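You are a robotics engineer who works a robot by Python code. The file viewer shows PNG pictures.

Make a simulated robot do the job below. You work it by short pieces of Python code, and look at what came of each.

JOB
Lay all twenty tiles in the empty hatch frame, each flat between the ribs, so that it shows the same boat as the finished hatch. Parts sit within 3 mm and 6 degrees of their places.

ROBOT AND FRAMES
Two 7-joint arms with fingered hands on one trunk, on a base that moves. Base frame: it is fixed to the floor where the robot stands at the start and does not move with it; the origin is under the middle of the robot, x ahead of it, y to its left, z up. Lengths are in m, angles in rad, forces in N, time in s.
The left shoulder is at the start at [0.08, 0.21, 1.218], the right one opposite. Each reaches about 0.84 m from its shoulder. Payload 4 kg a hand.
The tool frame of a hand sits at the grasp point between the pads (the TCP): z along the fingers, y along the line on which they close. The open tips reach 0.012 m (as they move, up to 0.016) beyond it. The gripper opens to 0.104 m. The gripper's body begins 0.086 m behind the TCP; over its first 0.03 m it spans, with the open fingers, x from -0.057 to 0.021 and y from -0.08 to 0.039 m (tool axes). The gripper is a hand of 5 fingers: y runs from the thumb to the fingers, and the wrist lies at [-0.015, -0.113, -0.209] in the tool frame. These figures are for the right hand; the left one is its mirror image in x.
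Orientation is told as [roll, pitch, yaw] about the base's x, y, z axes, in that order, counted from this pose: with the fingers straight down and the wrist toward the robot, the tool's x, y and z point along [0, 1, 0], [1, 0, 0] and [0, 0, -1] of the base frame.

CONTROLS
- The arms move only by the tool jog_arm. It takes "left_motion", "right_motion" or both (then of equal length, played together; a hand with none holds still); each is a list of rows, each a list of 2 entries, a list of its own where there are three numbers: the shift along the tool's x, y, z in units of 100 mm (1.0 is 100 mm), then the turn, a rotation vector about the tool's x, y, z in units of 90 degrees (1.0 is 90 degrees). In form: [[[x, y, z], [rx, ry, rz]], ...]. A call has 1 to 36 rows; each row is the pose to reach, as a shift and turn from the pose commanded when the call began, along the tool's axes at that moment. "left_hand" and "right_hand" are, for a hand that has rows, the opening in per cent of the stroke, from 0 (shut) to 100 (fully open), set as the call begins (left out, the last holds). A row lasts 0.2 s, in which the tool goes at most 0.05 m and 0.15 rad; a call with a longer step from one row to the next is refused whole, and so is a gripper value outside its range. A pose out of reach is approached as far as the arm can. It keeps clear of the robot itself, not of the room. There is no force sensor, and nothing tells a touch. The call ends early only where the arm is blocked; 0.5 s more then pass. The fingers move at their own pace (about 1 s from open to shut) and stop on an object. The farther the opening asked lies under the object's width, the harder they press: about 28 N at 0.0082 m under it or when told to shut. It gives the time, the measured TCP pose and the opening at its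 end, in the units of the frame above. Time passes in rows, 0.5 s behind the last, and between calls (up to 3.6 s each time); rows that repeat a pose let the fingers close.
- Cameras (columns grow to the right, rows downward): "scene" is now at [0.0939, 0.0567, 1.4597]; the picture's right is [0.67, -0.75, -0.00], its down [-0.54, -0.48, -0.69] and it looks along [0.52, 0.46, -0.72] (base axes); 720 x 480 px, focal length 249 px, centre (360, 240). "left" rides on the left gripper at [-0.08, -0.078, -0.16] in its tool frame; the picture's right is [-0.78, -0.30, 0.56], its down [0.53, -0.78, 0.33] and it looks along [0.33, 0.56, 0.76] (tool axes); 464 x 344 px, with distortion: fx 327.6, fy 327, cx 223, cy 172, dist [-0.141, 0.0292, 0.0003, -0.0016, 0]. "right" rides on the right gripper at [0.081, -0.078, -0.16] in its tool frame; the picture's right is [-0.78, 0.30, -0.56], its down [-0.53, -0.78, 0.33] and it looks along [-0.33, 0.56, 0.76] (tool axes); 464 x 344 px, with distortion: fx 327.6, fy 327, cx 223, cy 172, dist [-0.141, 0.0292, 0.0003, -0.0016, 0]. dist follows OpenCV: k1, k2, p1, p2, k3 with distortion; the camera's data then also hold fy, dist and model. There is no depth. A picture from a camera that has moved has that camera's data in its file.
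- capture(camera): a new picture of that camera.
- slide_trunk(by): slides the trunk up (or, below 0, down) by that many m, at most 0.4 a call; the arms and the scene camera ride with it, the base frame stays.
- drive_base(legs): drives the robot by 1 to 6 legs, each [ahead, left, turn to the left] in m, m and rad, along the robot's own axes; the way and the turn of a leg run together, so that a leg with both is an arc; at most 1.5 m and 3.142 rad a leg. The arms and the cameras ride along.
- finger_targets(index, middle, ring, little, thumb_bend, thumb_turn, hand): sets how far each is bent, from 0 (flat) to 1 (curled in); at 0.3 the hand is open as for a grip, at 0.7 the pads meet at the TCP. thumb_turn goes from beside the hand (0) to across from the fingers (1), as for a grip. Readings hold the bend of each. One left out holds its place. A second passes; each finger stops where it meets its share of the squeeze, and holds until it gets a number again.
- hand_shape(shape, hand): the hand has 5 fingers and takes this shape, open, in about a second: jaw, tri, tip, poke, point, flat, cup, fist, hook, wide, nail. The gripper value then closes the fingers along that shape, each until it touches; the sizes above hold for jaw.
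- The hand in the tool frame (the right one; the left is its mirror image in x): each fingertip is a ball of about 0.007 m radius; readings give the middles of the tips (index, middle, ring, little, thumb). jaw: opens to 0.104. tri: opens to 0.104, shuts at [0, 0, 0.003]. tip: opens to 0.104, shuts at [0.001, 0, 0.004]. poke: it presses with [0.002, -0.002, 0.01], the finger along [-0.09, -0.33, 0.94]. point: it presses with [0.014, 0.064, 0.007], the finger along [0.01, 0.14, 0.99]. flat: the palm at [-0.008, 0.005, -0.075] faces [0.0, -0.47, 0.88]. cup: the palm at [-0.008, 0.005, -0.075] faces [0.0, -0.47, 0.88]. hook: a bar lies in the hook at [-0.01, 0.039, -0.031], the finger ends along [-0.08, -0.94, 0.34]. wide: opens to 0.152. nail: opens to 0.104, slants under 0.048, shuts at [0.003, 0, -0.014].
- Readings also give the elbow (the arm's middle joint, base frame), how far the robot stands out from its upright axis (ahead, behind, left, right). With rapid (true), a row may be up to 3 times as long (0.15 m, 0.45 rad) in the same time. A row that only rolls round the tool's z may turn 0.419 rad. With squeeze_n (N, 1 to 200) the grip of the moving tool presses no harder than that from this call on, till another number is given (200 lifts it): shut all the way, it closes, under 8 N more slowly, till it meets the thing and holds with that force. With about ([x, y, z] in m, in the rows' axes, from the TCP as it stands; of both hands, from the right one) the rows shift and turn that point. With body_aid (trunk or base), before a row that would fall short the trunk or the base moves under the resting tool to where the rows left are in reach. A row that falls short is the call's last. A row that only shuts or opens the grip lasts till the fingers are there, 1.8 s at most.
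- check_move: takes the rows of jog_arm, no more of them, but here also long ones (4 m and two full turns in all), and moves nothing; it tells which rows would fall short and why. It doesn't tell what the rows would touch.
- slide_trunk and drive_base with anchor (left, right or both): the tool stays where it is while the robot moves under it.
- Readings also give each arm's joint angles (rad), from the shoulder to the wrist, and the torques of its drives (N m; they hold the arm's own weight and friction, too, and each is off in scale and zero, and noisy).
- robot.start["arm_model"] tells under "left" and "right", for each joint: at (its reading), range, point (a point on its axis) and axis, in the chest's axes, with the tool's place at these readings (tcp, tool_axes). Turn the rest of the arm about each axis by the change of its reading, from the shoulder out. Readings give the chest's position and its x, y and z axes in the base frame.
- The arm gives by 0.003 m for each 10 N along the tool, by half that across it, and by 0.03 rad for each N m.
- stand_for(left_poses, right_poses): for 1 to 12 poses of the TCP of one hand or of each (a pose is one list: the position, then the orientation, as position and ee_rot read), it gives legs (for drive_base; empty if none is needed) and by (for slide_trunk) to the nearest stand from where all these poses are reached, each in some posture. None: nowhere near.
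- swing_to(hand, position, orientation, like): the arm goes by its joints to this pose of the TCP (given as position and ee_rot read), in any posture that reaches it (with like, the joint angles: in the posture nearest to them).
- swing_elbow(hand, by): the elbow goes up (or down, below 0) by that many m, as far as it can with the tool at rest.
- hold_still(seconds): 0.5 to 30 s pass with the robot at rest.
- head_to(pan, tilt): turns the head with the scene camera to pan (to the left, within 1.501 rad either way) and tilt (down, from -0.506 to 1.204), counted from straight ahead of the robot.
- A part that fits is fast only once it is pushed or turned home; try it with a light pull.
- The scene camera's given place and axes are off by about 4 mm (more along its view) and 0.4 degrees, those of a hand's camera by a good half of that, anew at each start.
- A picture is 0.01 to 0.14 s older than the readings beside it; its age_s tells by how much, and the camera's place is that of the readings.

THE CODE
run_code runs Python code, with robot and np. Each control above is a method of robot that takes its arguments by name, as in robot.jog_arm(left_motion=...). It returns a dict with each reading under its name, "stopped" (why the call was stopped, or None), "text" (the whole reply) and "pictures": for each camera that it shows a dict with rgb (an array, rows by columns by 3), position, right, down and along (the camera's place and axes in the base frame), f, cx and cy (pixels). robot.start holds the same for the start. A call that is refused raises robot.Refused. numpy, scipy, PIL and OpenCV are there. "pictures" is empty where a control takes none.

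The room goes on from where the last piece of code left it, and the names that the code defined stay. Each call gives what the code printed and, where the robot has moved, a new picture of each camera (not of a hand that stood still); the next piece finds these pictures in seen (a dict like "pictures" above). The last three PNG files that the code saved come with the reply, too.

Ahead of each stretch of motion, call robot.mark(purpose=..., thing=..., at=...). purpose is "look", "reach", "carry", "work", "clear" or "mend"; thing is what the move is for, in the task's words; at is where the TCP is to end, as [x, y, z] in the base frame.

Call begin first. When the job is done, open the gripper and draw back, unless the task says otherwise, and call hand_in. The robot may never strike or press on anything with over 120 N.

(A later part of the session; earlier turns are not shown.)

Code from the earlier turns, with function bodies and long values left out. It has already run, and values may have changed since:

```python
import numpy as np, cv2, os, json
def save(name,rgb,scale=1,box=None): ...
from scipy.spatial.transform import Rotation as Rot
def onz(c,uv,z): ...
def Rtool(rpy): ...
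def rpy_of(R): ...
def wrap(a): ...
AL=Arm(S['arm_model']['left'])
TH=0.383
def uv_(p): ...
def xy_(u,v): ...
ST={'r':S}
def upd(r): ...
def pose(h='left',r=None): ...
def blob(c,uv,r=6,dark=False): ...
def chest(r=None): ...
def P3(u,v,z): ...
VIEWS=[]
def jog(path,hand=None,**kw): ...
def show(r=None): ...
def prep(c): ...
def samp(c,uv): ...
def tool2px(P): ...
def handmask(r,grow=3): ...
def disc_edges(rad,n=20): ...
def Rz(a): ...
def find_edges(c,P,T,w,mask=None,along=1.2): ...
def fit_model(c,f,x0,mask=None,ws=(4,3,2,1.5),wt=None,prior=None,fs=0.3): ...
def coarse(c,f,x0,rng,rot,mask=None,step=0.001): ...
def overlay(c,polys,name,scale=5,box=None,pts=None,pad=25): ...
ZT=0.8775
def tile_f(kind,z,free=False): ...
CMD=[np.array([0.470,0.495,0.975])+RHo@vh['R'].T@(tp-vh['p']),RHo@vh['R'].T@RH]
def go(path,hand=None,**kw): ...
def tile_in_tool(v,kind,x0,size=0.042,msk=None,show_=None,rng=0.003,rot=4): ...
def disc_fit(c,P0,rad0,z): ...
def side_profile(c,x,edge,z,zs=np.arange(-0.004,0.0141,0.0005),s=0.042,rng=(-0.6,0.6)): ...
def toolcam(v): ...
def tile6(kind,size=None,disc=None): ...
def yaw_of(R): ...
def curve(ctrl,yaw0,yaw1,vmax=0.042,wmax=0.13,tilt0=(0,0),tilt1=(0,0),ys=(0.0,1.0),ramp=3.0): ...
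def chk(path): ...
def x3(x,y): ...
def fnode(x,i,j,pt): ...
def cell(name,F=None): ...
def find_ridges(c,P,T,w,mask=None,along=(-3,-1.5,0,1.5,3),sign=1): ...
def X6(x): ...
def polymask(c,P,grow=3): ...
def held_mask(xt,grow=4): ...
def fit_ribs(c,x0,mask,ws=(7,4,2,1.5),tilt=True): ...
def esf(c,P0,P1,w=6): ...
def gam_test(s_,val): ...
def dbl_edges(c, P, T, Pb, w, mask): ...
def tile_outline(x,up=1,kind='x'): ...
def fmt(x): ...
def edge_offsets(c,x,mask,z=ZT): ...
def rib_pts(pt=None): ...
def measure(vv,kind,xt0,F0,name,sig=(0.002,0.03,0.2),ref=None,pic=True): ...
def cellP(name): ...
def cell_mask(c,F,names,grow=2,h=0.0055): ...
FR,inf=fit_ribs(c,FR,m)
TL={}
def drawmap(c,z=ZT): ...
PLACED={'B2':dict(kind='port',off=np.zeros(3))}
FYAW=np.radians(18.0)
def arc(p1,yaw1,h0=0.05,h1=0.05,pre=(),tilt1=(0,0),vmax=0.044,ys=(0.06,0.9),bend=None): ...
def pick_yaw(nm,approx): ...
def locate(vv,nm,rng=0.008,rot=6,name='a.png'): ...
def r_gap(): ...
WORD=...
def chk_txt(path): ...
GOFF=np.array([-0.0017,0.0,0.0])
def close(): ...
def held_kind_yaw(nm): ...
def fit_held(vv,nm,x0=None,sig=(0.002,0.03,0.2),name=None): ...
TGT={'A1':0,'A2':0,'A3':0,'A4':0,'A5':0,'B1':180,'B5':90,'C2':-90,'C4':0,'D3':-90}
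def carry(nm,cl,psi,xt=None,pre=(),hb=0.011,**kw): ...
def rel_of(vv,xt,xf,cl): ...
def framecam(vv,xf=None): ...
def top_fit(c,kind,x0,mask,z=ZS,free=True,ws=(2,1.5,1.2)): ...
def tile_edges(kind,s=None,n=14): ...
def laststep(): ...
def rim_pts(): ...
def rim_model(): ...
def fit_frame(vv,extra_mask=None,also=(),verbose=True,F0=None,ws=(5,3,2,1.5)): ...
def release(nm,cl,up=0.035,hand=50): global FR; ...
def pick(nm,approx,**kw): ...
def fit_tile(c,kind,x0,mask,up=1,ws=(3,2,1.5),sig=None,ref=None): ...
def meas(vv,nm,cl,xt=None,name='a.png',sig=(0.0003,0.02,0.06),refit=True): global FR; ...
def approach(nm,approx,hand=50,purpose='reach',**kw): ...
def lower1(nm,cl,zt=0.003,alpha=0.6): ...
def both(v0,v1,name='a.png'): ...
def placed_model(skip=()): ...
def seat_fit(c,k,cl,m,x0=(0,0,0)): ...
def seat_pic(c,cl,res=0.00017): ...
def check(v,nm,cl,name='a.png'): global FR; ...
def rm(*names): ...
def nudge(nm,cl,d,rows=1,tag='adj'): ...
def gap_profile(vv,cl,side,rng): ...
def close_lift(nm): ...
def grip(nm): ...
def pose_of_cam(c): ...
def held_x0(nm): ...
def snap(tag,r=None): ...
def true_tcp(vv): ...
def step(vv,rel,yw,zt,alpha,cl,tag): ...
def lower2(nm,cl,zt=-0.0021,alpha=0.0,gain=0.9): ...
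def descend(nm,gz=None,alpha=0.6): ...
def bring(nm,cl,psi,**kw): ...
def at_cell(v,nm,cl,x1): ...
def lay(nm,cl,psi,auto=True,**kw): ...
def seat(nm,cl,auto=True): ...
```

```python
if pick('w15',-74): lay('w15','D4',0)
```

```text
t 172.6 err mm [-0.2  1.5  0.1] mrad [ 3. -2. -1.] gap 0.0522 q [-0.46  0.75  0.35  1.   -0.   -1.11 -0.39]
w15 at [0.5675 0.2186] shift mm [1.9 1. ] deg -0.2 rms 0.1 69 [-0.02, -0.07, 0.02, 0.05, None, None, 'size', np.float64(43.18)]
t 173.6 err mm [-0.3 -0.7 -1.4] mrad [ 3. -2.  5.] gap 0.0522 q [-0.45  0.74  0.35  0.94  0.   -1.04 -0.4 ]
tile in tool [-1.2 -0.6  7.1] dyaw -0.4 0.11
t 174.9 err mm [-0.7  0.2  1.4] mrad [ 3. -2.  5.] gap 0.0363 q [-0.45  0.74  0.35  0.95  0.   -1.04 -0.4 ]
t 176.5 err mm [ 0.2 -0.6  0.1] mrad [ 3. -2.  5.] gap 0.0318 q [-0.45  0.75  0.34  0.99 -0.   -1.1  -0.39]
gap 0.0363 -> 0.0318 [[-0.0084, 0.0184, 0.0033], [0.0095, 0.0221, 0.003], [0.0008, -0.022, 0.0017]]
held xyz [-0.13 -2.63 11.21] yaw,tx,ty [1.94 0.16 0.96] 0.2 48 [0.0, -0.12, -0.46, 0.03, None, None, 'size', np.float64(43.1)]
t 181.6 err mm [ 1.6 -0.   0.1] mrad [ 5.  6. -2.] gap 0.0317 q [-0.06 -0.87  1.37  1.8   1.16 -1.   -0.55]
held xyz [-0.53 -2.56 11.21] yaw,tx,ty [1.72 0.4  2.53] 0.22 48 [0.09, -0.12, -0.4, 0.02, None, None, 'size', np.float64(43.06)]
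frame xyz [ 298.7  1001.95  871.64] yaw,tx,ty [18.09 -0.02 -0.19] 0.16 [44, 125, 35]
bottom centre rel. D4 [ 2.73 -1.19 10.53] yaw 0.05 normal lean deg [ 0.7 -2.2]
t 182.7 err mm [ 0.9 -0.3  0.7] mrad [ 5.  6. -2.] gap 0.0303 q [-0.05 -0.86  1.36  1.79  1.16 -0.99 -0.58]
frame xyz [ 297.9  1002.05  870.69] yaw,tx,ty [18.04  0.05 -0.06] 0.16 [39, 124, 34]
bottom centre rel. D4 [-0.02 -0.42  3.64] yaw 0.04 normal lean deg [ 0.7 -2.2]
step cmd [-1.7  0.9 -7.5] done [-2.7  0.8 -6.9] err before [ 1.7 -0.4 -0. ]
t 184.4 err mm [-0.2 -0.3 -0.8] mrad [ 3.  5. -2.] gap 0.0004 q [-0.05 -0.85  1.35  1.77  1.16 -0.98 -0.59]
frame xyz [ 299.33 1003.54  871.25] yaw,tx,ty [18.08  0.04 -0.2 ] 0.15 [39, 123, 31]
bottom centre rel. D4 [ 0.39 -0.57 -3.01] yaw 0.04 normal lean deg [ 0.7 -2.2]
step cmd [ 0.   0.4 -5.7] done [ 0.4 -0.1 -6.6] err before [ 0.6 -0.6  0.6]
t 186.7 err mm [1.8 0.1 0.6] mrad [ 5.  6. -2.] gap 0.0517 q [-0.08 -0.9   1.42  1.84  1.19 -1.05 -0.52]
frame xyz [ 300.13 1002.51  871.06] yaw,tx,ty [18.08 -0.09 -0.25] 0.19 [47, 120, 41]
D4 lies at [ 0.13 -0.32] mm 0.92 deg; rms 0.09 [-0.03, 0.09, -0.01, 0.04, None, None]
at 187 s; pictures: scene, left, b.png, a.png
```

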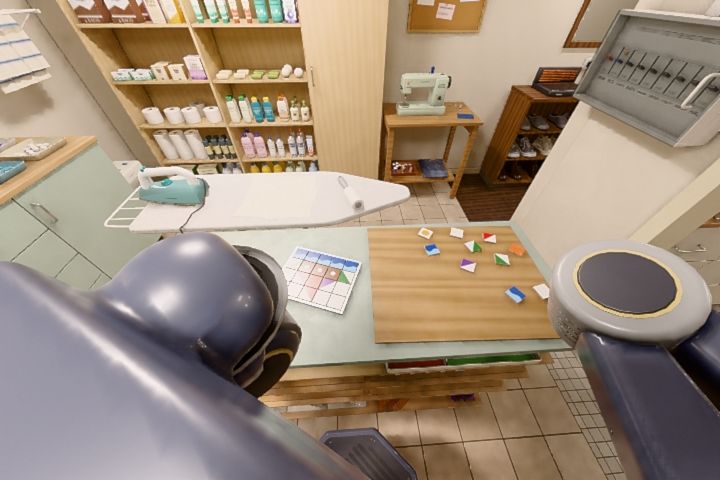

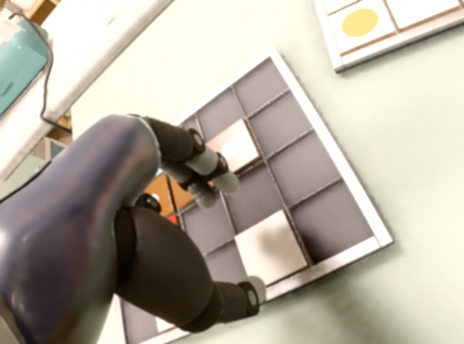

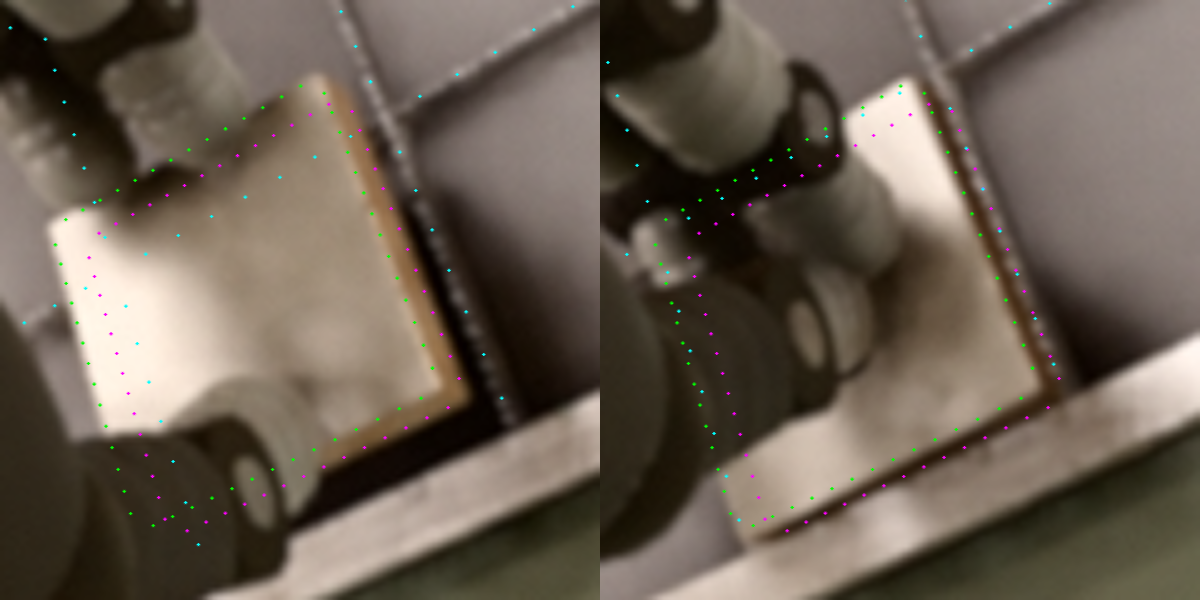

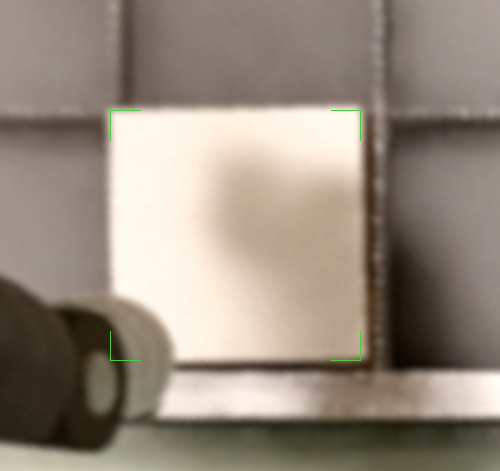

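```python
import re
def est_cmd():
    ft=np.array(ST['r']['left_fingertips']);A=[];B=[]
    for s in ([0,0,0],[2.013,0.007,-0.503],[-2.006,0.012,-0.508],[0.004,2.017,-0.511],[0.009,-1.502,-0.506],[0.015,0.003,-2.004]):
        c=robot.check_move(left_motion=[[list(map(float,s)),[0.,0.,0.]]]);k=[q for q in c if 'fingertips at the last' in q][0]
        A.append(ft+np.array(s)*0.1);B.append(np.array(c[k]))
    A=np.vstack(A);B=np.vstack(B);R=Rot.align_vectors(B-B.mean(0),A-A.mean(0))[0].as_matrix();p=B.mean(0)-R@A.mean(0)
    return p,R,np.abs(A@R.T+p-B).max()
p,R,e=est_cmd();print(np.round((p-CMD[0])*1000,2),np.round(Rot.from_matrix(R@CMD[1].T).as_rotvec()*1000,2),e)
cp,cR=chest();Sh=cp+cR@AL.S;print('shoulder',uv_(Sh),Sh[2],'base',uv_(np.array(ST['r']['robot x, y, heading'])))
def wd(p,yaw,us,vs,zs=Sh[2]):
    return np.linalg.norm(p+Rtool([0,0,yaw])@AL.wt-P3(us,vs,zs))
plan=[('r4',72,'D3',0),('w3',-24,'C5',0),('w13',-76,'D5',0),('v16',-77,'A5',0),('g7',-16,'B5',0),('or',-48,'C3',0),('or',-48,'C3',90),('pu',-32,'C4',0),('v14',-61,'A4',0),('g6',19,'B1',0),('sun',-37,'D1',0),('v8',11,'A3',0)]
vs=np.arange(-0.1,0.6,0.005)
for nm,a,cl,psi in plan:
    t=TL[nm];pk=np.array([wd(np.r_[t['x'][:2],0.886],pick_yaw(nm,a),0.37,v_) for v_ in vs]);pl=np.array([wd(cell(cl)+[0,0,0.017],FYAW+np.radians(psi),0.37,v_) for v_ in vs])
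    print(nm,cl,'pick vs<=',vs[pk<0.58].max().round(3),'place vs>=',vs[pl<0.58].min().round(3))
```

```text
[ 0.41 -0.02  0.02] [ 0.93  0.93 -0.12] 0.0009316899997662553
shoulder [[0.35778851 0.52556052]] 1.2883775298813116 base [[0.15752856 0.43300288]]
r4 D3 pick vs<= 0.1 place vs>= 0.31
w3 C5 pick vs<= 0.405 place vs>= 0.225
w13 D5 pick vs<= 0.42 place vs>= 0.215
v16 A5 pick vs<= 0.455 place vs>= 0.25
g7 B5 pick vs<= 0.4 place vs>= 0.235
or C3 pick vs<= 0.315 place vs>= 0.315
or C3 pick vs<= 0.315 place vs>= 0.215
pu C4 pick vs<= 0.555 place vs>= 0.27
v14 A4 pick vs<= 0.52 place vs>= 0.3
g6 B1 pick vs<= 0.37 place vs>= 0.425
sun D1 pick vs<= 0.52 place vs>= 0.405
v8 A3 pick vs<= 0.545 place vs>= 0.345
at 187 s; pictures: scene
```

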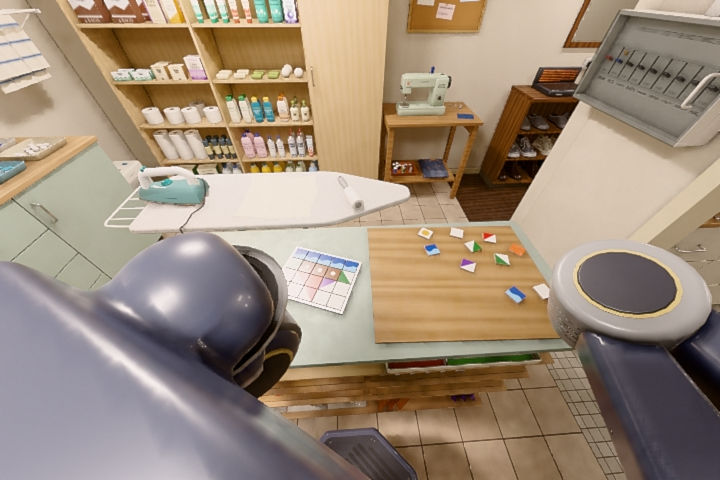

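```python
GZ=0.8861
def close_lift(nm):
    p0,R_=CMD[0].copy(),CMD[1].copy()
    r=go([(p0,R_)],hand=0,squeeze_n=6);g0=r_gap()
    if not 0.026<g0<0.042: print('odd gap');return False
    robot.mark(purpose='carry',thing=WORD[TL[nm]['kind']],at=(p0+[0,0,0.016]).tolist())
    dz=(0.0006,0.0012,0.0018,0.0024,0.003,0.0037,0.0046,0.0065,0.011,0.016) if g0>0.0335 else (0.0007,0.0014,0.0022,0.0035,0.006,0.011,0.016) if g0>0.031 else (0.001,0.0025,0.006,0.011,0.016)
    r=go([(p0+[0,0,d],R_) for d in dz]);print('gap',g0,'->',r_gap(),np.array(r['left_fingertips'])[[0,1,4]].tolist())
    if r_gap()<0.024: print('tile lost');return False
    v=snap('lift_'+nm);ST['xt'],it=fit_held(v,nm,sig=(0.0003,0.02,0.06),name='a.png');return True
def grip(nm):
    loc=descend(nm)
    if not(abs(loc[0]-GOFF[0])<0.0028 and abs(loc[1])<0.0035 and 0.0055<loc[2]<0.0102 and TL[nm]['inf2']['rms']<0.6): print('not centred');return False
    return close_lift(nm)
GOFF=np.array([-0.0024,0,0])
def drive(vs,us=0.37):
    cp,cR=chest();s=uv_(cp+cR@AL.S)[0];d=xy_(us-s[0],vs-s[1]);h=np.arctan2(cR[1,0],cR[0,0])
    leg=[float(np.cos(h)*d[0]+np.sin(h)*d[1]),float(-np.sin(h)*d[0]+np.cos(h)*d[1]),0.0]
    r=upd(robot.drive_base(legs=[leg]));ST['stand']+=1
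    p,R,e=est_cmd();CMD[0],CMD[1]=p,R;cp,cR=chest()
    print('t',r['t'],'leg',np.round(leg,3),'shoulder',np.round(uv_(cp+cR@AL.S)[0],3),'heading',round(np.arctan2(cR[1,0],cR[0,0]),3),'cmd err',np.round((pose()[0]-p)*1000,1),'gap',r_gap())
    return r
robot.mark(purpose='reach',thing='red sail tile',at=[float(TL['r4']['x'][0]),float(TL['r4']['x'][1]),0.886])
r=drive(0.04)
```

```text
t 190.2 leg [ 0.351 -0.335  0.   ] shoulder [0.376 0.053] heading -0.402 cmd err [-0.1 -0.2 -0.2] gap 0.0517
at 190 s; pictures: scene, right, left
```

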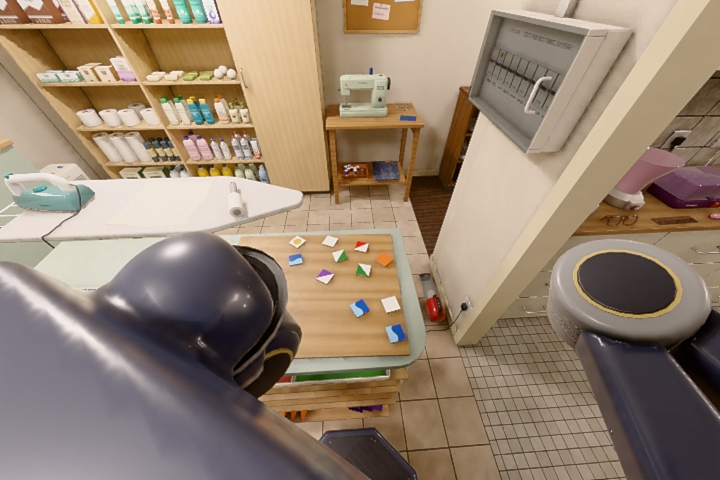

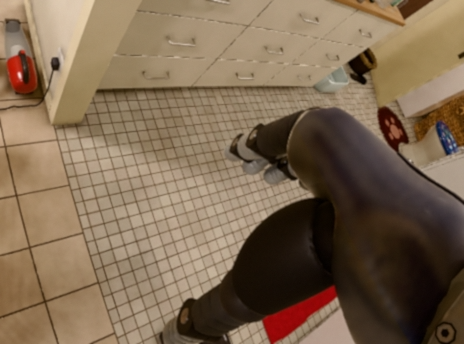

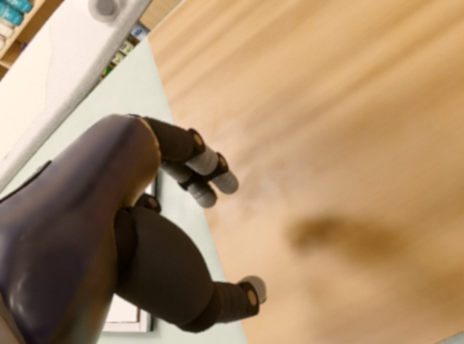

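```python
ok=pick('r4',72,h0=0.025,h1=0.05)
```

```text
t 194.1 err mm [-1.   0.  -1.6] mrad [3. 0. 0.] gap 0.0517 q [-0.09  0.96  0.89  0.82 -1.34 -1.52  1.54]
r4 at [0.8444 0.2233] shift mm [-1.1 -4.5] deg -1.9 rms 0.32 76 [0.1, -0.21, 0.1, -0.07, -0.39, None, 'size', np.float64(42.53)]
t 195.1 err mm [ 1.5 -0.6 -0.3] mrad [ 1. -1. -1.] gap 0.0517 q [-0.09  0.93  0.89  0.8  -1.32 -1.48  1.54]
tile in tool [-1.1  0.   9.2] dyaw 0.0 0.36
t 196.6 err mm [ 0.5 -0.1  1. ] mrad [ 1. -1. -1.] gap 0.0273 q [-0.09  0.93  0.89  0.8  -1.32 -1.48  1.54]
t 198.1 err mm [0.3 0.  0.8] mrad [-1. -1. -1.] gap 0.0268 q [-0.1   0.94  0.88  0.84 -1.32 -1.51  1.51]
gap 0.0273 -> 0.0268 [[-0.0078, 0.0188, 0.0045], [0.0086, 0.021, 0.004], [0.0013, -0.0215, 0.0035]]
held xyz [-0.6  -3.09 11.3 ] yaw,tx,ty [1.62 0.13 1.14] 0.26 62 [0.22, 0.11, -0.14, -0.04, 0.28, None, 'size', np.float64(42.42)]
at 198 s; pictures: scene, left, a.png
```

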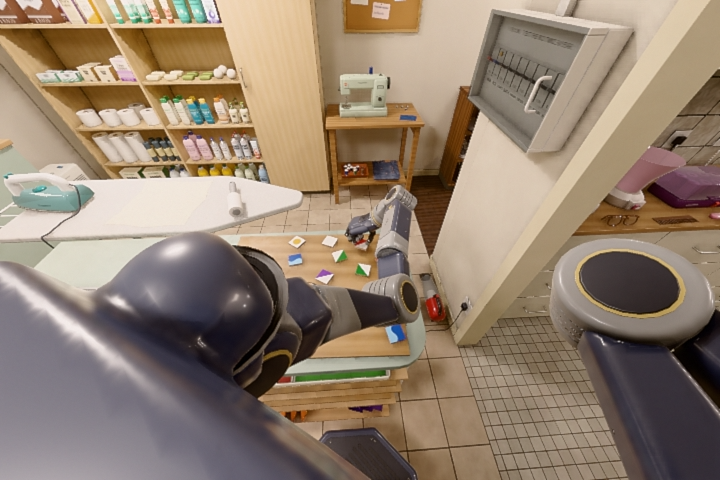

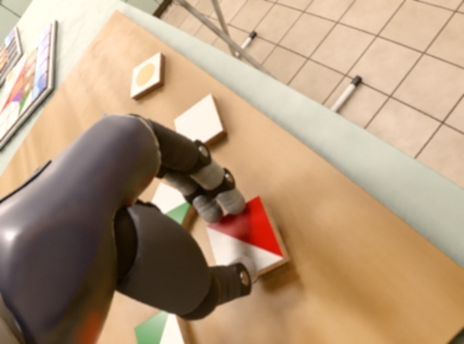

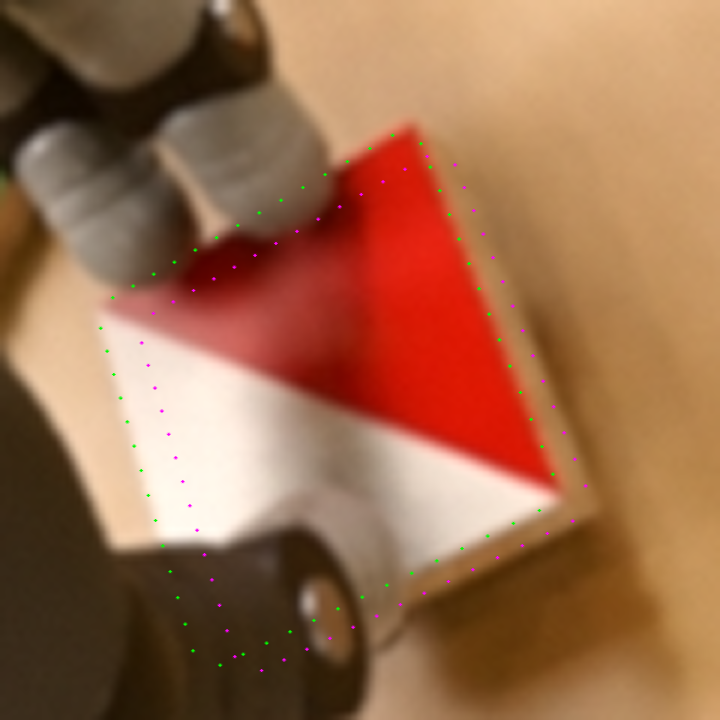

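```python
def arc(p1,yaw1,h0=0.05,h1=0.05,pre=(),tilt1=(0,0),vmax=0.044,ys=(0.06,0.9),bend=None,ramp=3.0):
    p0=CMD[0].copy();R=CMD[1];y0=ST.get('yaw',yaw_of(R));y0=y0+float(wrap(yaw_of(R)-y0));t0=rpy_of(R)[:2]
    path=[(p0+[0,0,dz],R) for dz in pre];ps=path[-1][0] if pre else p0
    ctrl=[ps,ps+[0,0,h0]]+([np.array(bend)] if bend is not None else [])+[p1+[0,0,h1],p1]
    return path+curve(ctrl,y0,yaw1,vmax=vmax,wmax=0.135,tilt0=t0,tilt1=tilt1,ys=ys,ramp=ramp)
assert abs(wrap(np.radians(0+90*TL['r4']['k']-TGT['D3'])))<0.01
xt=ST['xt'];y=FYAW+float(wrap(4*xt[2]))/4;R=Rtool([0,0,y]);sh=0.325-0.053
pe=cell('D3')-R@xt[[0,1,3]]-P3(0,sh+0.012,0);pe[2]=0.92
path=arc(pe,y,h0=0.025,h1=0.0,ramp=4.0)
robot.mark(purpose='carry',thing='red sail tile',at=(cell('D3')+[0,0,0.017]).tolist())
if chk(path):
    go(path);ST['yaw']=y
    if r_gap()>0.024: r=drive(0.331,0.372);print(np.round(uv_(CMD[0]),3),np.round(uv_(cell('D3')),3))
```

```text
t 202.6 err mm [ 0.   0.9 -0.2] mrad [-7.  5. -2.] gap 0.0001 q [ 1.87  0.99  0.84  0.78 -0.04 -1.64 -1.65]
at 203 s; pictures: scene, left
```

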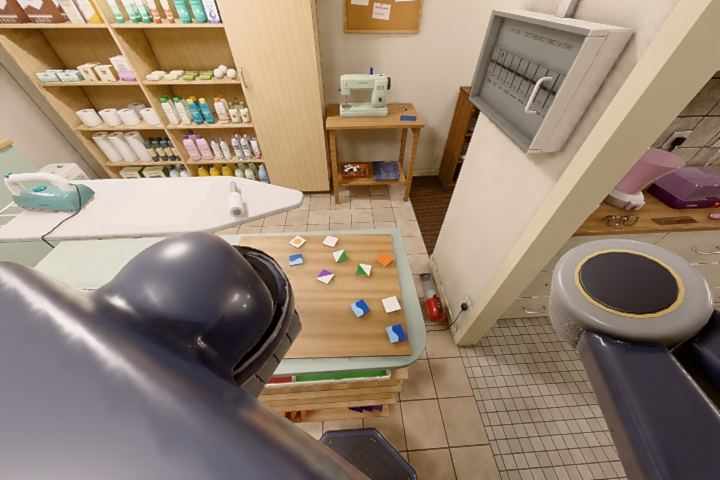

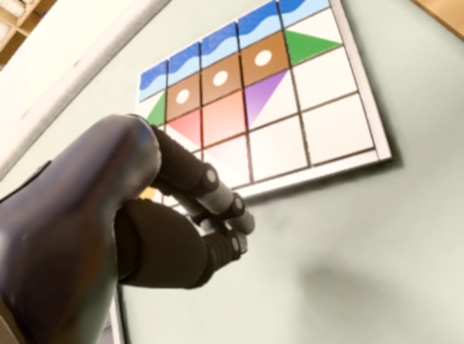

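```python
save('a.png',seen['scene']['rgb'],5,(220,215,440,400))
print(np.round(uv_(np.array([q[0] for q in path])),3).tolist(),np.round([q[0][2] for q in path],3))
```

```text
[[0.86, -0.098], [0.852, -0.08], [0.84, -0.051], [0.824, -0.013], [0.807, 0.025], [0.791, 0.063], [0.775, 0.101], [0.759, 0.139], [0.742, 0.177], [0.726, 0.215], [0.71, 0.253], [0.693, 0.291], [0.677, 0.329], [0.661, 0.368], [0.644, 0.406], [0.628, 0.444], [0.612, 0.482], [0.6, 0.51], [0.591, 0.529], [0.587, 0.539]] [0.907 0.91  0.913 0.915 0.917 0.918 0.919 0.92  0.92  0.921 0.921 0.921
 0.921 0.921 0.921 0.921 0.921 0.92  0.92  0.92 ]
at 203 s; pictures: a.png
```

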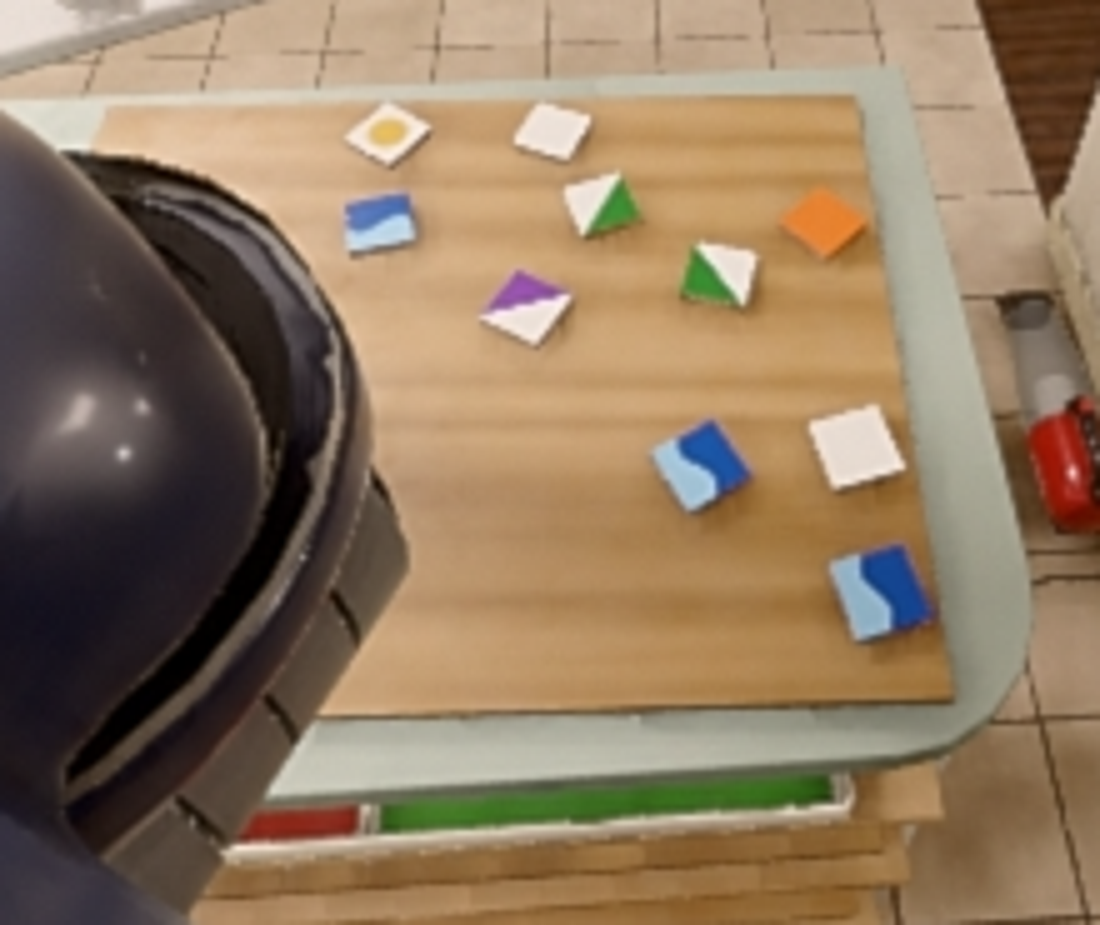

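```python
robot.mark(purpose='mend',thing='red sail tile',at=[0.57,0.5,0.91])
r=drive(0.331,0.372)
save('a.png',robot.capture(camera='scene')['pictures']['scene']['rgb'],5,(260,215,500,380))
```

```text
t 205.1 leg [-0.198  0.193  0.   ] shoulder [0.374 0.33 ] heading -0.41 cmd err [-0.  -0.  -0.4] gap 0.0001
at 205 s; pictures: scene, right, left, a.png
```

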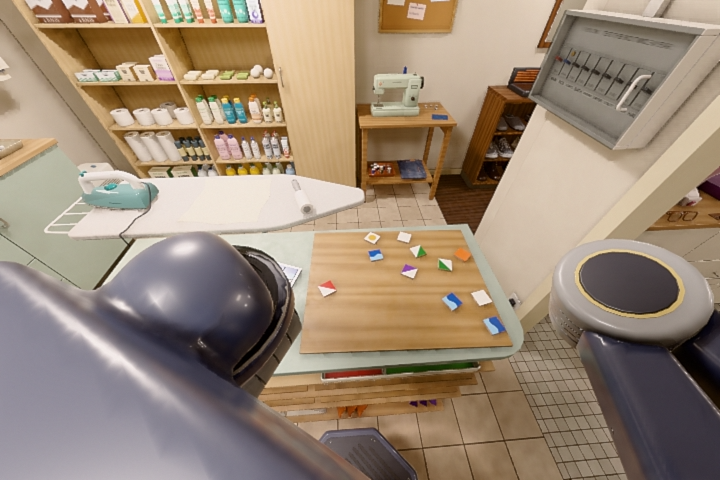

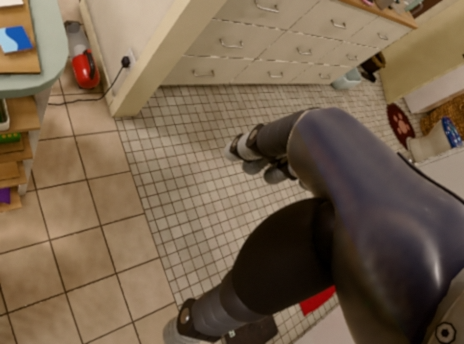

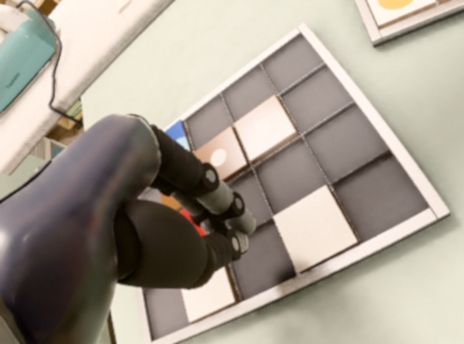

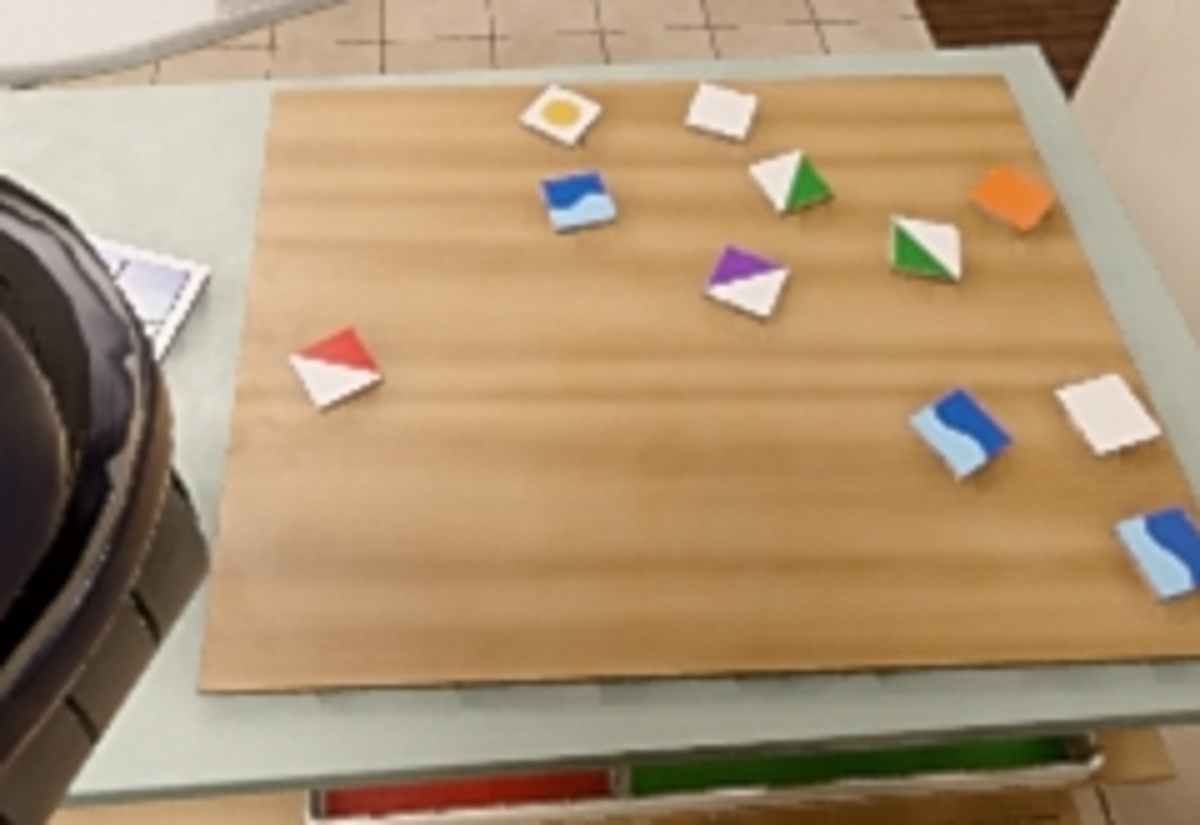

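```python
def seq(tag0,n):
    i=[k for k,q in enumerate(VIEWS) if q['tag']==tag0][-1];return VIEWS[i-1:i+n]
def disc_px(vv):
    c=toolcam(vv);P,T,I=disc_edges(0.008,40);p_=onz(c,blob(c,(238,236),19),0.011)[0]
    x,inf=fit_model(c,lambda x:(P*x[2]/0.008+[x[0],x[1],0.011],T),[p_[0],p_[1],0.008],handmask(vv['r'],0),ws=(3,2,1.5));return np.round(x*1000,2)
for tg,n in (('lift1',6),('lift_p19',4),('lift_p17',4)):
    for q in seq(tg,n)[1:]: print(q['tag'],q['r']['t'],q['r']['left_finger_gap'],disc_px(q))
# finger landmarks (dark joint of the thumb, index pad) by template matching against the lift picture
def shift(a,b,box):
    x0,y0,x1,y1=box;A=cv2.cvtColor(a,cv2.COLOR_RGB2GRAY).astype(np.float32);B=cv2.cvtColor(b,cv2.COLOR_RGB2GRAY).astype(np.float32)
    g=lambda im:cv2.resize(im-cv2.GaussianBlur(im,(0,0),3),None,fx=8,fy=8,interpolation=cv2.INTER_CUBIC)
    m=cv2.matchTemplate(g(B)[(y0-3)*8:(y1+3)*8,(x0-3)*8:(x1+3)*8],g(A)[y0*8:y1*8,x0*8:x1*8],cv2.TM_CCOEFF_NORMED);j=np.unravel_index(m.argmax(),m.shape)
    return (j[1]/8-3,j[0]/8-3,round(float(m.max()),2))
ims=[]
for tg in ('lift_v12','lift_w10','lift_w1','lift_v11','lift_p19','lift_r18','lift_p17','lift_w15','lift_r4','lift1'):
    q=seq(tg,1)[1];im=cv2.resize(q['c']['rgb'][185:295,192:275],None,fx=3.6,fy=3.6,interpolation=cv2.INTER_CUBIC);cv2.putText(im,tg[4:]+' %.1f'%(q['r']['left_finger_gap']*1000),(5,200),0,0.6,(0,255,0),2);ims.append(im)
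save('a.png',np.vstack([np.hstack(ims[:5]),np.hstack(ims[5:])]))
s=seq('lift_w15',3)[1:];save('b.png',np.hstack([q['c']['rgb'][170:295,190:300] for q in s]),4.5)
```

```text
lift1 22.2 0.0288 [-1.4  -2.71  8.18]
hold1 23.7 0.0288 [-1.4  -2.72  8.17]
frame_hi 28.2 0.0288 [-1.47 -3.14  8.34]
hovB2 30.1 0.0288 [-1.43 -3.26  8.41]
lowB2 31.0 0.0288 [-1.34 -2.85  8.17]
inB2 31.7 0.0289 [-1.02 -3.66  8.15]
lift_p19 121.1 0.0298 [-1.09 -2.93  7.96]
hov_B3 125.2 0.0298 [-1.3  -2.95  8.  ]
lowB3 126.7 0.0298 [-1.31 -2.93  8.01]
inB3 127.3 0.0298 [-1.13 -2.91  8.01]
lift_p17 158.3 0.0289 [-0.64 -1.66  8.07]
hov_B4 163.3 0.0287 [-0.51 -1.57  8.03]
lowB4 164.1 0.0287 [-0.52 -1.56  8.04]
inB4 165.0 0.0287 [-0.53 -1.58  8.03]
at 205 s; pictures: a.png, b.png
```

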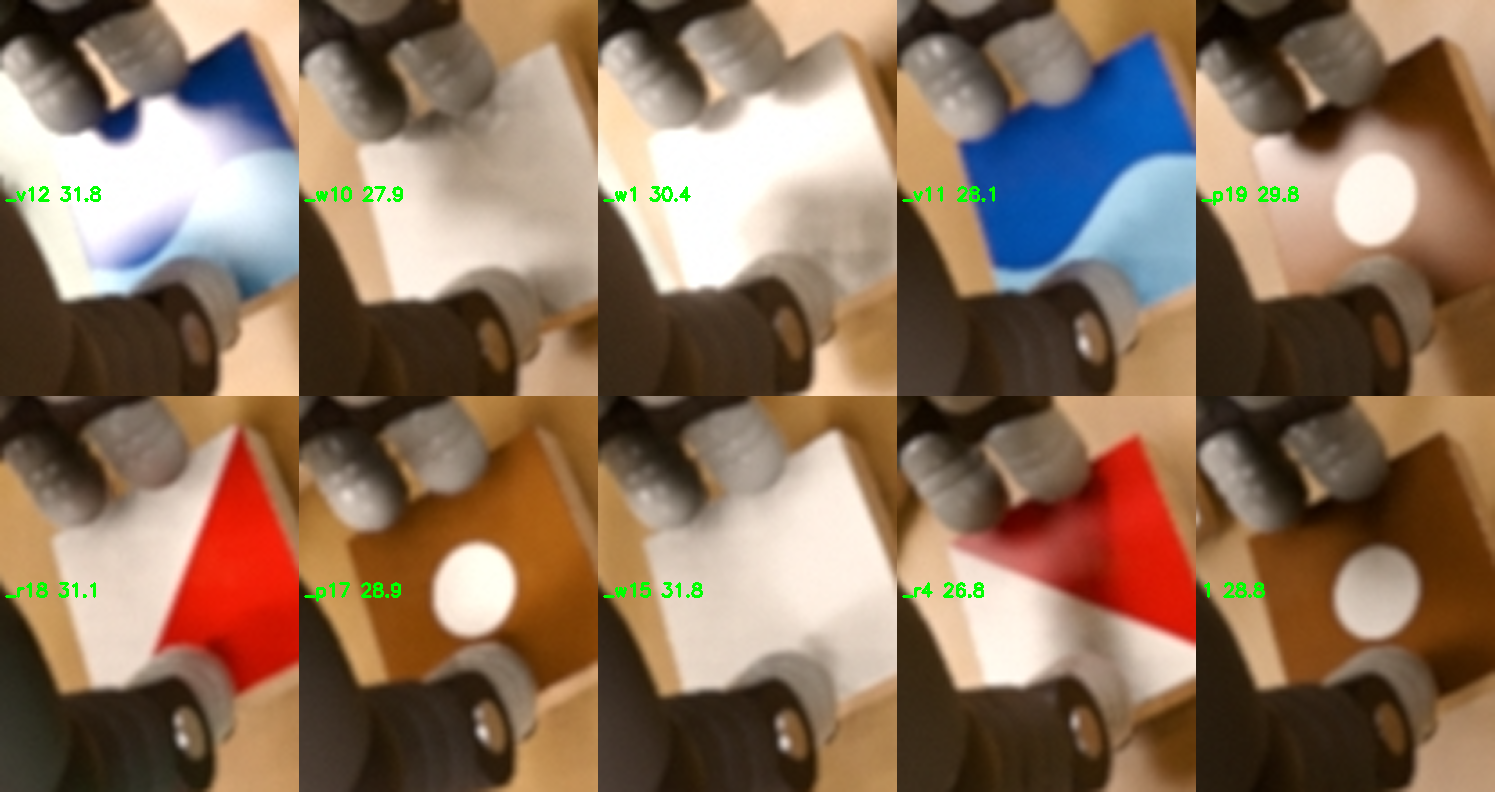

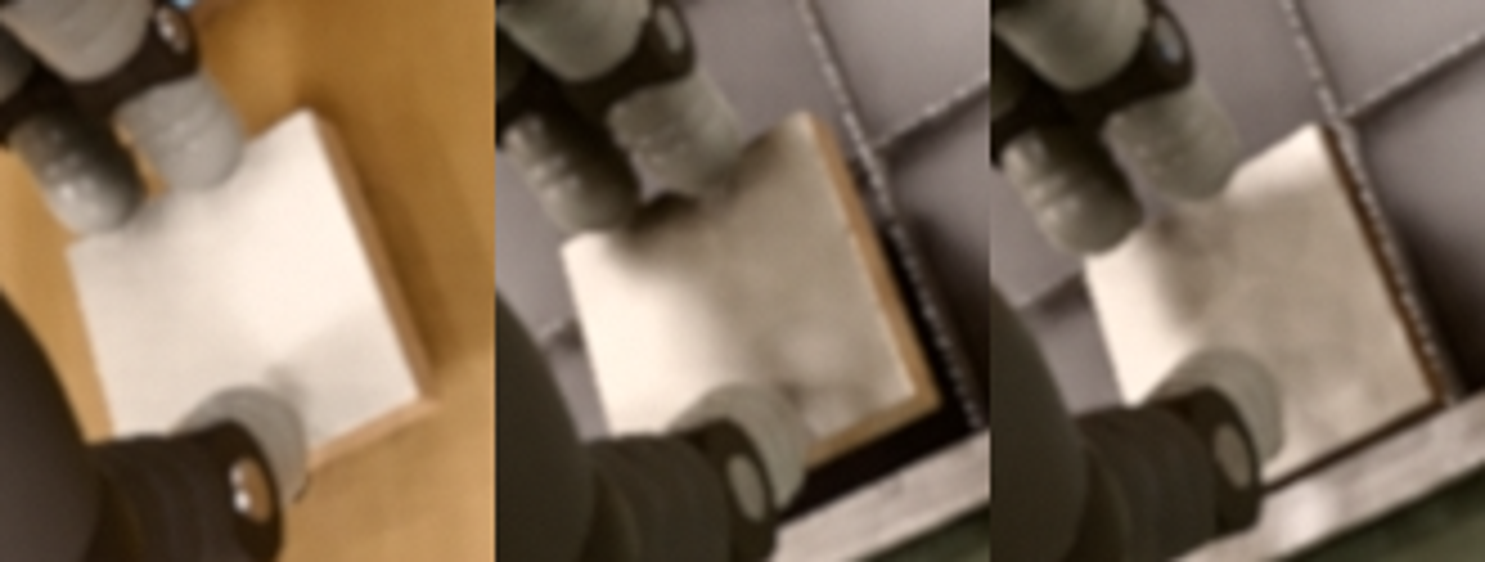

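```python
cS=robot.capture(camera='scene')['pictures']['scene'];dd=[]
for nm in ('sun','v8','pu','g6','v14'):
    t=TL[nm];f=tile_f(t['kind'],ZT);x=coarse(cS,f,t['x'],0.016,2,None,step=0.002);x,inf=fit_model(cS,f,x,None,ws=(1.5,1.2));dd.append(x-t['x'])
print(np.round(np.array(dd)*1000,1).tolist());db=np.mean(dd[:3],0)
p=onz(cS,(260+336.5/5-.5,215+366.5/5-.5),ZT)[0];f=tile_f('red',ZT);x=coarse(cS,f,[p[0],p[1],TH+np.radians(-63)],0.006,14,None);x,inf=fit_model(cS,f,x,None,ws=(1.5,1.2))
x[:2]-=db[:2];print(uv_(x),np.degrees(x[2]-TH));TL['r4']['x']=x
GOFF=np.array([-0.003,0,0]);GZ=0.886
def close_lift(nm):
    p0,R_=CMD[0].copy(),CMD[1].copy()
    r=go([(p0,R_)],hand=0,squeeze_n=5);g0=r_gap()
    if not 0.0255<g0<0.042: print('odd gap');return False
    robot.mark(purpose='carry',thing=WORD[TL[nm]['kind']],at=(p0+[0,0,0.016]).tolist())
    pr=0.884-p0[2]
    up=(0.0006,0.0012,0.0018,0.0024,0.003,0.003,0.0005) if g0>0.034 else (0.0007,0.0014,0.002,0.0) if g0>0.0318 else ()
    dz=up+(pr,pr,0.001,0.004,0.009,0.016)
    r=go([(p0+[0,0,d],R_) for d in dz]);print('gap',g0,'->',r_gap(),np.array(r['left_fingertips'])[[0,1,4]].tolist())
    if r_gap()<0.024: print('tile lost');return False
    v=snap('lift_'+nm);ST['xt'],it=fit_held(v,nm,sig=(0.0003,0.02,0.06),name='a.png');return True
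ok=pick('r4',27,purpose='mend',h0=0.02,h1=0.05)
```

```text
[[8.5, 6.4, 7.0], [7.1, 7.6, -39.4], [6.6, 8.0, 2.0], [7.0, 9.0, -45.4], [6.7, 9.0, -18.9]]
[[0.69236305 0.28294162]] -62.37520774568286
t 208.5 err mm [ 1.4 -2.4 -0.9] mrad [5. 8. 2.] gap 0.0508 q [ 0.04 -0.1   0.34  2.03 -0.46 -1.51  0.83]
r4 at [0.5388 0.5191] shift mm [ 2.3 -2. ] deg 0.2 rms 0.4 82 [0.19, -0.22, 0.18, -0.01, -0.54, None, 'size', np.float64(42.64)]
t 209.5 err mm [ 1.6  0.3 -0.9] mrad [2. 4. 2.] gap 0.0508 q [ 0.04 -0.13  0.34  1.98 -0.46 -1.44  0.87]
tile in tool [-2.8 -0.6  8.2] dyaw -0.9 0.49
t 210.8 err mm [ 1.9  0.1 -0.6] mrad [2. 4. 2.] gap 0.0319 q [ 0.04 -0.13  0.34  1.98 -0.46 -1.44  0.87]
t 213.2 err mm [ 0.1 -0.3 -1.2] mrad [2. 4. 2.] gap 0.0312 q [ 0.04 -0.11  0.35  2.02 -0.46 -1.49  0.83]
gap 0.0319 -> 0.0312 [[-0.009, 0.0183, 0.0034], [0.0089, 0.0209, 0.0035], [0.0002, -0.0234, 0.0015]]
held xyz [-1.04 -3.79 11.25] yaw,tx,ty [ 2.06 -0.16  1.9 ] 0.3 64 [0.22, 0.24, -0.36, -0.14, 0.17, None, 'size', np.float64(42.6)]
at 213 s; pictures: scene, left, a.png
```

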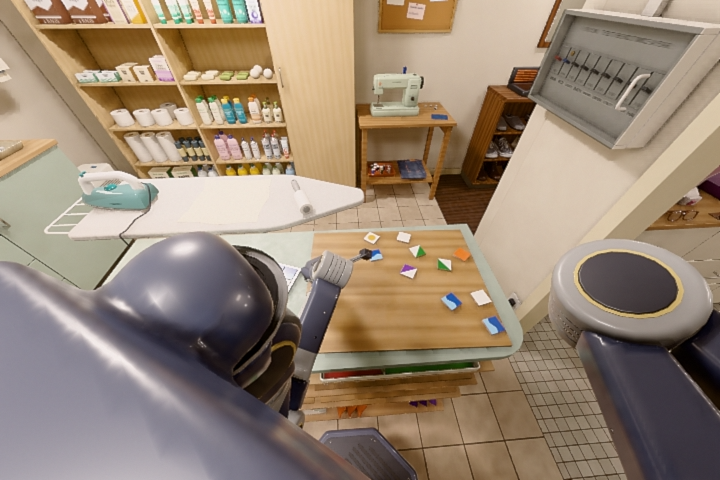

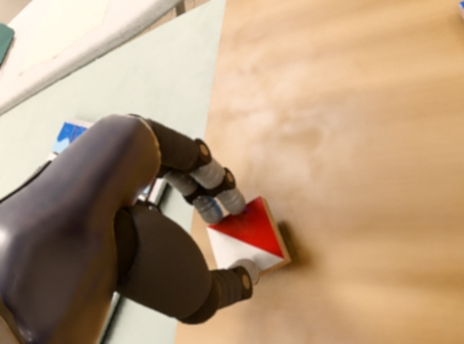

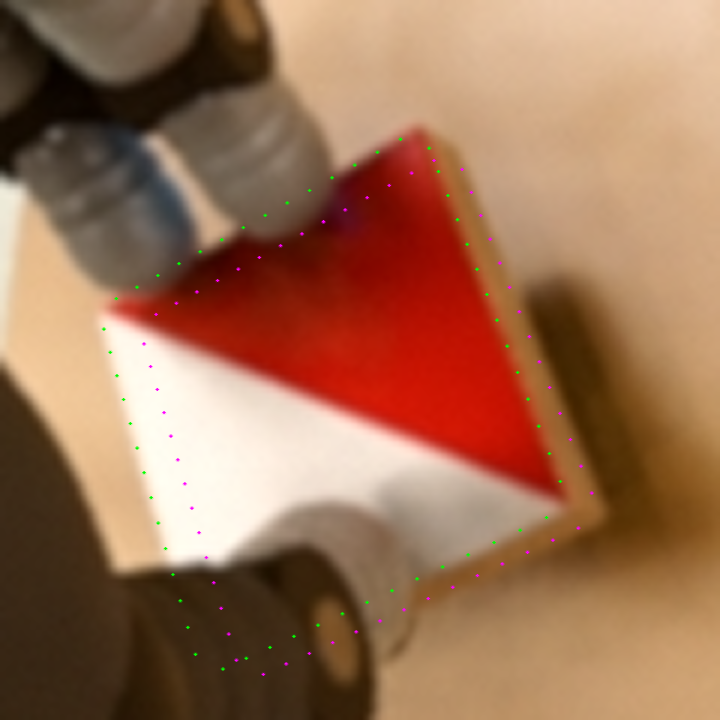

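```python
_ff=fit_frame
def fit_frame(vv,extra_mask=None,also=(),verbose=True,F0=None,ws=(5,3,2,1.5)):
    first=not any('xf' in q and q['stand']==vv['stand'] for q in VIEWS)
    if first and F0 is None:
        best=None
        for dx,dy in ((0,0),(.004,0),(-.004,0),(0,.004),(0,-.004)):
            F=FR.copy();F[:2]+=(dx,dy);x,inf=_ff(vv,extra_mask,also,False,F,(6,4,3,2,1.5));s=(np.abs(inf['res'])<0.4).sum()
            if best is None or s>best[0]: best=(s,x.copy())
        F0=best[1]
    return _ff(vv,extra_mask,also,verbose,F0,ws)
LOW=dict(h0=0.022,h1=0.04,ramp=4.0)
lay('r4','D3',0,**LOW)
```

```text
t 217.1 err mm [2.7 2.2 0.5] mrad [-2.  2.  4.] gap 0.0094 q [ 1.86  1.06  1.04  0.68 -0.22 -1.55 -1.71]
tile lost
look first
at 217 s; pictures: scene, left
```

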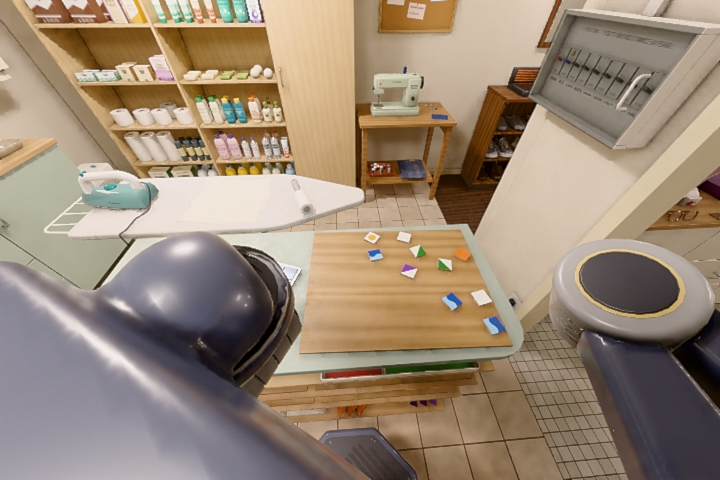

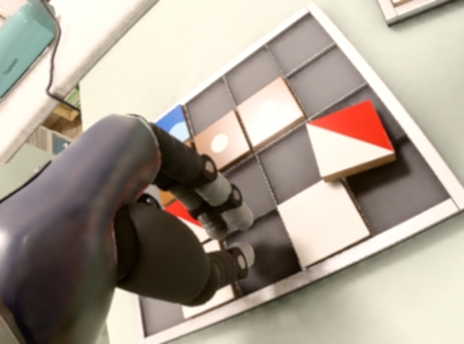

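```python
r=upd(robot.hold_still(seconds=0.5)) if False else ST['r']
v=snap('dropped_r4');c0=v['c']
ex=np.zeros((344,464),np.uint8);cv2.fillPoly(ex,[np.array([(300,120),(374,94),(402,160),(326,188)])],1)
m2=np.zeros((344,464),np.uint8);cv2.circle(m2,(235,215),28,1,-1);cv2.circle(m2,(235,262),26,1,-1);cv2.line(m2,(190,160),(235,215),1,50)
xf,inf=fit_frame(v,(ex>0)|(m2>0));FR=xf.copy();c=framecam(v)
save('b.png',c0['rgb'],5,(265,70,464,280))
P=onz(c,[(308,122),(369,100),(395,153),(323,177)],0.010);print(np.round(P*1000,1))
C=P.mean(0);d=P[1]-P[2];a=np.arctan2(d[1],d[0])-np.pi/2
x,it=fit_tile(c,'red',[C[0],C[1],a,0.010,0,0],handmask(v['r']),up=1,ws=(4,3,2,1.5,1.2),sig=(0.003,0.15,0.15));print(fmt(x),it)
R,t=X6(x);print('bottom corners',np.round((np.array([(a*.0213,b*.0213,-0.008) for a,b in((1,1),(1,-1),(-1,-1),(-1,1))])@R.T+t)*1000,1))
overlay(c,tile_outline(x),'a.png',7,pad=20)
for cl in ('D4','B4','B3'):
    off,it2=seat_fit(c,PLACED[cl]['kind'],cl,handmask(v['r'])|(ex>0)|(m2>0));print(cl,np.round(off*1000,2),np.round(PLACED[cl]['off']*1000,2))
```

```text
frame xyz [ 299.89 1002.41  870.26] yaw,tx,ty [17.98  0.   -0.16] 0.24 [34, 150, 101]
[[  -9.1  -68.1   10. ]
 [ -19.5 -106.8   10. ]
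 [ -58.  -101.5   10. ]
 [ -48.8  -60.    10. ]]
xyz [-33.63 -83.9   11.28] yaw,tx,ty [-99.16   7.91   6.31] {'rms': 0.32, 'n': 83, 'per': [-0.12, -0.19, 0.06, -0.09, -0.56, None, 'size', np.float64(42.8)]}
bottom corners [[ -17.2 -106.8   -1.9]
 [ -58.9 -100.5    3.7]
 [ -51.8  -58.7    8.7]
 [ -10.1  -65.1    3.1]]
D4 [ 0.08 -0.12 17.03] [ 0.13 -0.32 16.12]
B4 [0.14 0.13 0.71] [ 0.33 -0.07  3.22]
B3 [ 0.03 -0.64  2.8 ] [ 0.05 -0.52 -3.11]
at 217 s; pictures: b.png, a.png
```

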